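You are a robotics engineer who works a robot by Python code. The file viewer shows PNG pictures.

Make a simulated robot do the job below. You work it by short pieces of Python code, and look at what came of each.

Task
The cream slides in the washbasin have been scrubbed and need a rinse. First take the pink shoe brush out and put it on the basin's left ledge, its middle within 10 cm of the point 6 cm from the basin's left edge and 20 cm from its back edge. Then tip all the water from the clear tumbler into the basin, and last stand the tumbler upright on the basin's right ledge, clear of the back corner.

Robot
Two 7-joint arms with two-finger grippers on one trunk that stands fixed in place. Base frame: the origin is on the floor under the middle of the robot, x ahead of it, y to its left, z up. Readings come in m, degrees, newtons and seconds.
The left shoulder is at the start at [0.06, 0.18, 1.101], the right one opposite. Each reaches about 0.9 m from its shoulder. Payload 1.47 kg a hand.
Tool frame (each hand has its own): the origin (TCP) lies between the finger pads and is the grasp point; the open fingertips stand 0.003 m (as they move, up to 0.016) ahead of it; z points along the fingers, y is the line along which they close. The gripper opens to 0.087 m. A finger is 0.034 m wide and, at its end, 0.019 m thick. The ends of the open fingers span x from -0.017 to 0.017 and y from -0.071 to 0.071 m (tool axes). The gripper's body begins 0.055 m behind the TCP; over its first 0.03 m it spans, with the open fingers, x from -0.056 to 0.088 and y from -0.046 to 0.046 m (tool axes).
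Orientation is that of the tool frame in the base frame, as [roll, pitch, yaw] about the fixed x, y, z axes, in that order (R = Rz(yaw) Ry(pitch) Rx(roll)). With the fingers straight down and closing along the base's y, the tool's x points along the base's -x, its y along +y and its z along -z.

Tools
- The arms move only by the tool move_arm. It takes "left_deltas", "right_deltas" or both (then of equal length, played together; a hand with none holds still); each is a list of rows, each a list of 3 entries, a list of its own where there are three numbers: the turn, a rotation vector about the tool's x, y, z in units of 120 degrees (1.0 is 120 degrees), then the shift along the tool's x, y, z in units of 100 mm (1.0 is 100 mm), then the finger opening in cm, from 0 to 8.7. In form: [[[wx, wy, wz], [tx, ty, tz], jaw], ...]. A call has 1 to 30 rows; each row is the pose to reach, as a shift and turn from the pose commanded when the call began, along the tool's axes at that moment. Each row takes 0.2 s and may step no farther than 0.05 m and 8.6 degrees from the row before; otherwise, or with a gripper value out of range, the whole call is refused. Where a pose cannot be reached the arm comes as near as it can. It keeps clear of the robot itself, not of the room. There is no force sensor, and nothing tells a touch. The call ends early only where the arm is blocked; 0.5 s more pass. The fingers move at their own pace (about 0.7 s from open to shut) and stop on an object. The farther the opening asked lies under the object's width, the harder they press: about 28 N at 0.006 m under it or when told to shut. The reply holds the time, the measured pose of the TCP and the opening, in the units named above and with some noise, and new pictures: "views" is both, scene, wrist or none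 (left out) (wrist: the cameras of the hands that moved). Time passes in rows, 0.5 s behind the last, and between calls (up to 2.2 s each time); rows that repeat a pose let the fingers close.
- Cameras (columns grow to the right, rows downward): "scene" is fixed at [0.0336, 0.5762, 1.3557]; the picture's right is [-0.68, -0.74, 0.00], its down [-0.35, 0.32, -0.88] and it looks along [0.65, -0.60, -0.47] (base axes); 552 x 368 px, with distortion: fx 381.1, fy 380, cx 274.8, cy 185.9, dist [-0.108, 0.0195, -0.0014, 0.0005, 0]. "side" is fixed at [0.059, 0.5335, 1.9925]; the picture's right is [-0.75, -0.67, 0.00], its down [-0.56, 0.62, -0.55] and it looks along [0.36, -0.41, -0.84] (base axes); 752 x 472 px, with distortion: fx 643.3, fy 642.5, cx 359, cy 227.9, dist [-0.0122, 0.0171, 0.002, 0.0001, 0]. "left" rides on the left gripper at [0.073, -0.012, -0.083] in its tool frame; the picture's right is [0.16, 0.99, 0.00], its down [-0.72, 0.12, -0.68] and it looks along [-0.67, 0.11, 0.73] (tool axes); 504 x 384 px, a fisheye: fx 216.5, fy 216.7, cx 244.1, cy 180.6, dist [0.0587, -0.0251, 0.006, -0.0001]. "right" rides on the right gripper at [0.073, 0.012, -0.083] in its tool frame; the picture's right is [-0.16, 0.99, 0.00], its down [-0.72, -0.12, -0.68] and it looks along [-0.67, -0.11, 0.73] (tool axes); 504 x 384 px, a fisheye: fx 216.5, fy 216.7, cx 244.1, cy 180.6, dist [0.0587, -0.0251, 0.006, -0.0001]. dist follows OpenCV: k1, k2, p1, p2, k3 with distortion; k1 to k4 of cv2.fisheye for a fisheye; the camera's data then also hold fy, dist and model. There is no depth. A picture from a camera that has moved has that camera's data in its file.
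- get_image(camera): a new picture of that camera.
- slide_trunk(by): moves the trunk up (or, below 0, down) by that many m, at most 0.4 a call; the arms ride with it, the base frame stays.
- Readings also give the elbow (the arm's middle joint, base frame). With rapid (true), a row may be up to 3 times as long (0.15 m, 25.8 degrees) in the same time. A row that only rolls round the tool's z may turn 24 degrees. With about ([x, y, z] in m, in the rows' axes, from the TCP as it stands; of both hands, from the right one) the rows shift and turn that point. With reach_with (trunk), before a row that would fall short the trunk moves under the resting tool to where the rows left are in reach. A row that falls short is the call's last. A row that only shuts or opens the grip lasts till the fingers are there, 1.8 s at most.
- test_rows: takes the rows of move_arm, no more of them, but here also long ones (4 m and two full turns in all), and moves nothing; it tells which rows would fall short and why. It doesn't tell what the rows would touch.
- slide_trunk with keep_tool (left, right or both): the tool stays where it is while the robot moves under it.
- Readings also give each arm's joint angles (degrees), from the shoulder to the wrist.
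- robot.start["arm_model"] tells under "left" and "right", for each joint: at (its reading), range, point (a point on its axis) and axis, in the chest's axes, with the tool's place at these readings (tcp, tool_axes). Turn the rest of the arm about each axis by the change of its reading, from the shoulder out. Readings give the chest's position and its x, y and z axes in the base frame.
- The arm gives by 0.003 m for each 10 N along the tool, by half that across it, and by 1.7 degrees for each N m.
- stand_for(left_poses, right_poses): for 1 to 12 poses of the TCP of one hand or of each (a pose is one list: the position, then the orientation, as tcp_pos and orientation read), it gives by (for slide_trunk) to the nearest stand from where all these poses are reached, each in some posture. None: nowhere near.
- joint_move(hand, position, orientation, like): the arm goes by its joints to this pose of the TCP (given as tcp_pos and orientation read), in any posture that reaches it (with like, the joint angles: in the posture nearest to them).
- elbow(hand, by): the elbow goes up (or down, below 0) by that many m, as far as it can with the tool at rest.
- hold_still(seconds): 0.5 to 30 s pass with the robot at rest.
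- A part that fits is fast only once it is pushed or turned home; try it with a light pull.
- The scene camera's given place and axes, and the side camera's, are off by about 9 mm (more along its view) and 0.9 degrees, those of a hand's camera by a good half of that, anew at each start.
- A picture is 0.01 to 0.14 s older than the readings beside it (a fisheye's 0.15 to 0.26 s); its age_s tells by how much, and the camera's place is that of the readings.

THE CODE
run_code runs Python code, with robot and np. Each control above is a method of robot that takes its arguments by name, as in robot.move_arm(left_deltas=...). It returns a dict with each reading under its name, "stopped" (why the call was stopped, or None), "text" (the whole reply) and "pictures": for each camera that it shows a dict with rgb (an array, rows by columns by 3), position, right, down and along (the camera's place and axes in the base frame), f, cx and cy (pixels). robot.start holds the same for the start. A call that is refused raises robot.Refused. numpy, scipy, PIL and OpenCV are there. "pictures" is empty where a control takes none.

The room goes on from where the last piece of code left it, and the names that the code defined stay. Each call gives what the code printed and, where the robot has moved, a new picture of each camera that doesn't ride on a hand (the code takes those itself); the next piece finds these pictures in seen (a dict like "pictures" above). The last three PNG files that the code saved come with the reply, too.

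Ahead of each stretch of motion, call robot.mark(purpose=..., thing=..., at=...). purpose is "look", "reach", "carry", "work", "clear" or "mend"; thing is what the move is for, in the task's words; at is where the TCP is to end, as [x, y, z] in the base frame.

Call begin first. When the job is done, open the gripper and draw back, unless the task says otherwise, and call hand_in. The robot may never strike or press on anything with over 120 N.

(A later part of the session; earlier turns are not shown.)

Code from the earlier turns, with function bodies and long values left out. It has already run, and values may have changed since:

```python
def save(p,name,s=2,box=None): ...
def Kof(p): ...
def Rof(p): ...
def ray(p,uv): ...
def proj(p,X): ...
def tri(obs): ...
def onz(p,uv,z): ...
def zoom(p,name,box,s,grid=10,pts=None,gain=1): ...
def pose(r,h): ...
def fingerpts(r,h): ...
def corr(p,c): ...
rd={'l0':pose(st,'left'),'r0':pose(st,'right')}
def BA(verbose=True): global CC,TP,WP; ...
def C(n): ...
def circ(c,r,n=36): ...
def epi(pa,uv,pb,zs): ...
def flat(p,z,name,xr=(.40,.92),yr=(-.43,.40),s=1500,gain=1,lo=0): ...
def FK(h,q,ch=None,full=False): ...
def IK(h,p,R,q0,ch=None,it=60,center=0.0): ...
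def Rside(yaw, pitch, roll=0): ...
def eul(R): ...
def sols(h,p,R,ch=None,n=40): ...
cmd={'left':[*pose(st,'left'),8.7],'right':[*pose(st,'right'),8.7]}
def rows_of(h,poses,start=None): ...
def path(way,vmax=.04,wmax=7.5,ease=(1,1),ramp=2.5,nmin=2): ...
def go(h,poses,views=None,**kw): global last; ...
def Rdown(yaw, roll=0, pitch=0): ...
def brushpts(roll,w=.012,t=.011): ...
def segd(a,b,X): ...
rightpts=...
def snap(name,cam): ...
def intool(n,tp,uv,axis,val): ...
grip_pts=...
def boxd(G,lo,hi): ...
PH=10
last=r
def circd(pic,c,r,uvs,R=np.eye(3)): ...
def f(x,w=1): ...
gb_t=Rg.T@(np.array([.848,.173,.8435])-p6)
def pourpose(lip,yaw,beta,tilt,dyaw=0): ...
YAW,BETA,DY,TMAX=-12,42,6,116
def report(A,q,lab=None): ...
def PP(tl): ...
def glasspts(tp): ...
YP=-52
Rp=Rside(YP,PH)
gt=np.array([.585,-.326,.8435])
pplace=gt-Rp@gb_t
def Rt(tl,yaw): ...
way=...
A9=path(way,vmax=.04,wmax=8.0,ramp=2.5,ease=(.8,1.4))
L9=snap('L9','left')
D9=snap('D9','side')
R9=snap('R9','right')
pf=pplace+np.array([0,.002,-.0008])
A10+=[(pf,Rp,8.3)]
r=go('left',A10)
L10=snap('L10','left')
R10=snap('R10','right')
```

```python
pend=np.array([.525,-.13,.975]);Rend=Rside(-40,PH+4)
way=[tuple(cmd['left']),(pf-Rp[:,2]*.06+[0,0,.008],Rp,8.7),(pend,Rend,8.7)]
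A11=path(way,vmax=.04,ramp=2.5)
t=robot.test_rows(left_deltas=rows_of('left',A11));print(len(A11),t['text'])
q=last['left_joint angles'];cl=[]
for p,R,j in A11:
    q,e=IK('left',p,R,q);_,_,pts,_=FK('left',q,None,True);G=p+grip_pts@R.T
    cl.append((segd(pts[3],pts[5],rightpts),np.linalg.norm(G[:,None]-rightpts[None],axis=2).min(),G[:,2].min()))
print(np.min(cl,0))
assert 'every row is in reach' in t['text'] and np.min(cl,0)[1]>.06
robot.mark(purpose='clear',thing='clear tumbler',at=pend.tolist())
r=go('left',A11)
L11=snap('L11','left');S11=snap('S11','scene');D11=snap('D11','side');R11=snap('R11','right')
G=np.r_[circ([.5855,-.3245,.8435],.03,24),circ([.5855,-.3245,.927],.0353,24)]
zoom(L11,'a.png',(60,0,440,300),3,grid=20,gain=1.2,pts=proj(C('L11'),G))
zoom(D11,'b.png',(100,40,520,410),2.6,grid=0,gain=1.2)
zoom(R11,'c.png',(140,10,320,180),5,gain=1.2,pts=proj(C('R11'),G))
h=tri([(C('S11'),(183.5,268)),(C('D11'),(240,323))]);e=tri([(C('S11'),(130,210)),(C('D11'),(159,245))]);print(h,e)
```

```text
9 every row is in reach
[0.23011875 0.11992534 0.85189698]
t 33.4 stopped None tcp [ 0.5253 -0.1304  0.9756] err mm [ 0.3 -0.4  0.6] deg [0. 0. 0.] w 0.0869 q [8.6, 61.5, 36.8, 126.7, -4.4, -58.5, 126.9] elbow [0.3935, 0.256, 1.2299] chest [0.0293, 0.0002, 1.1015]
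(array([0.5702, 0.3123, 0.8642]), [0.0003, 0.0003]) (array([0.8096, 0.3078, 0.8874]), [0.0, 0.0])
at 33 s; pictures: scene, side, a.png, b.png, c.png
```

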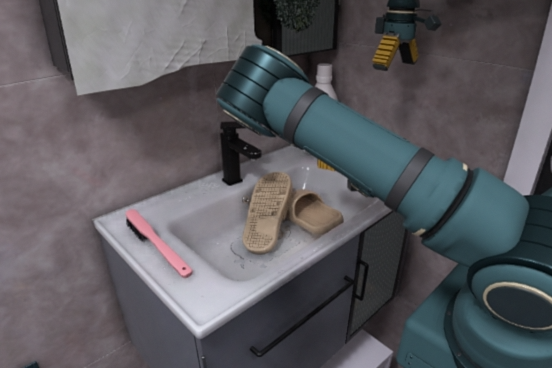

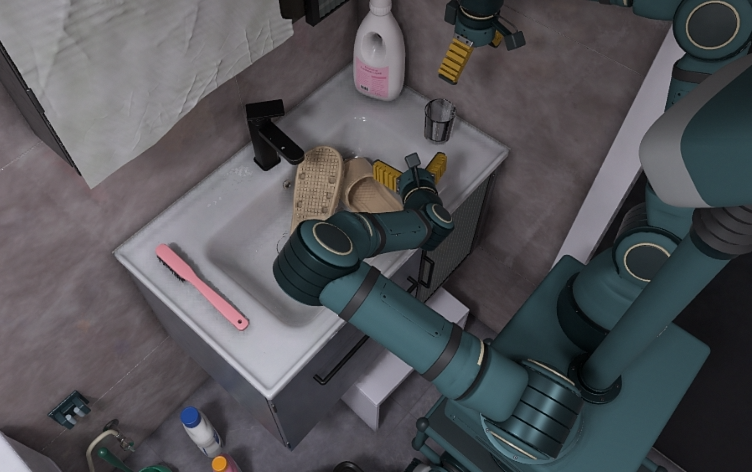

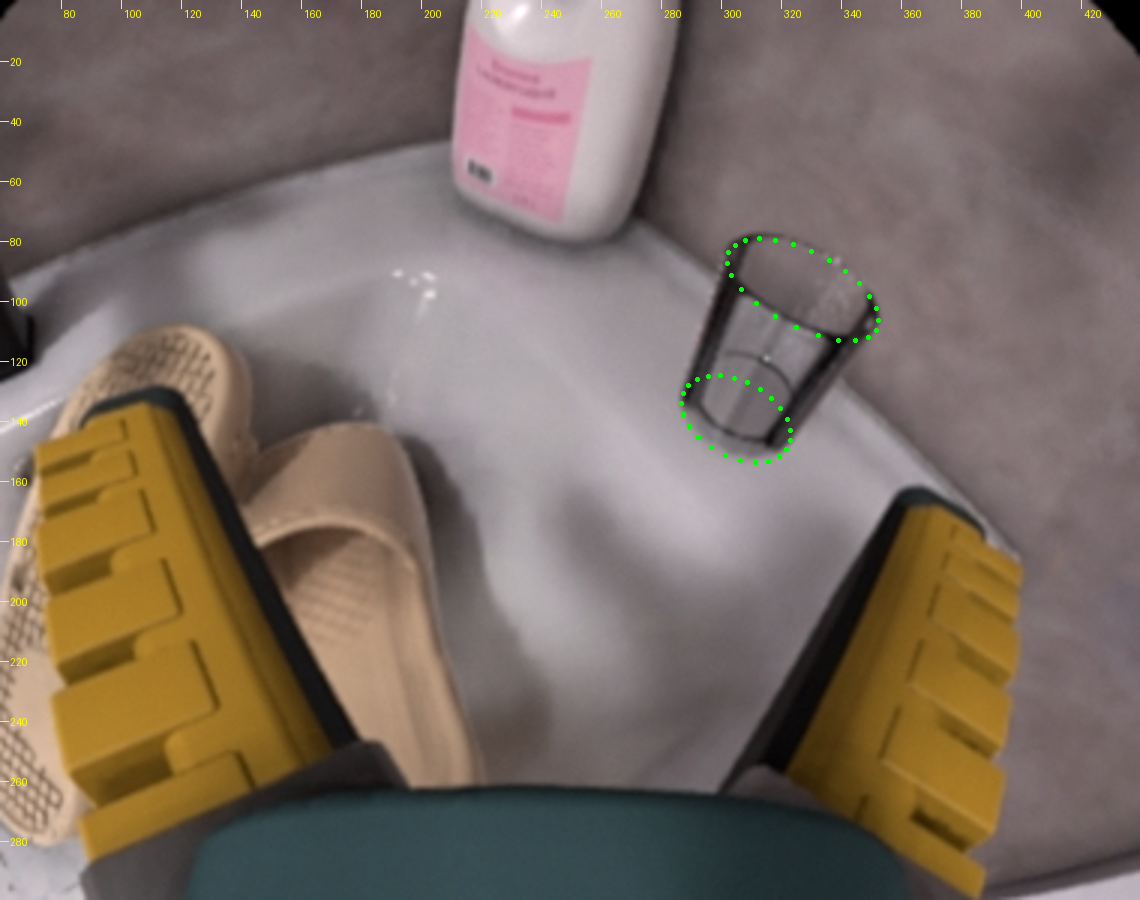

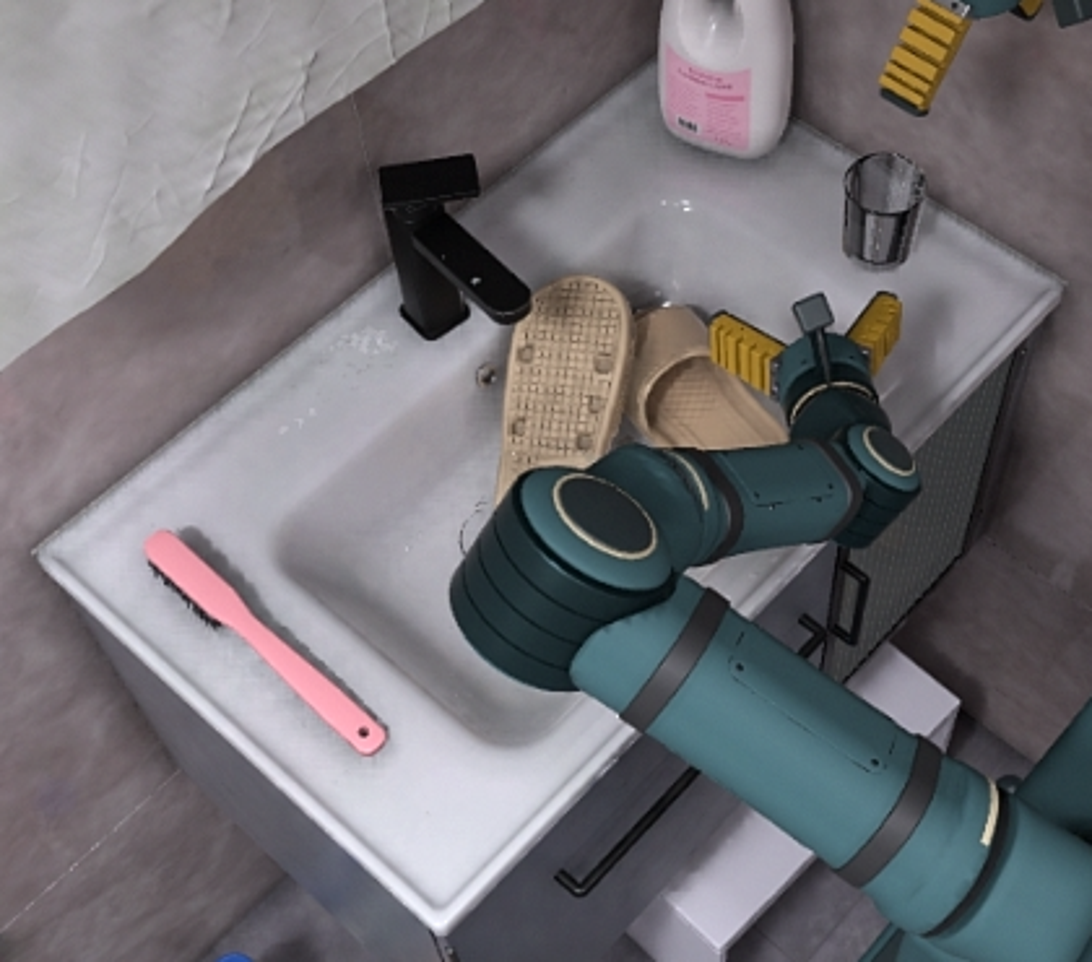

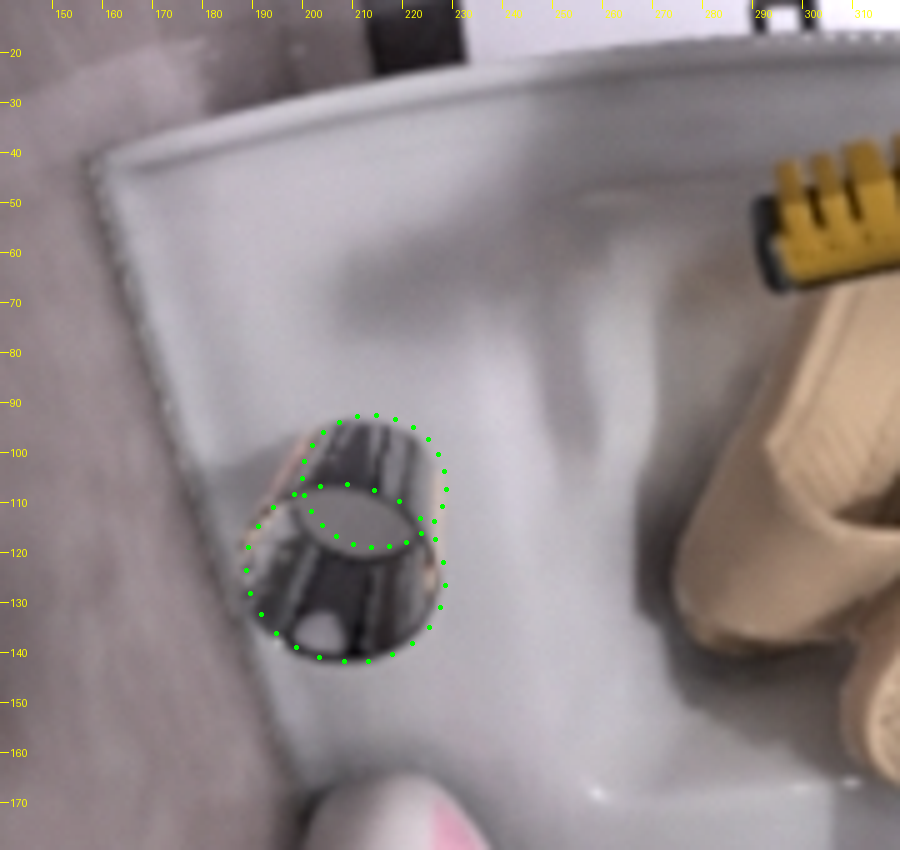

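Request:
hand_in()

```text
Handed in.
```

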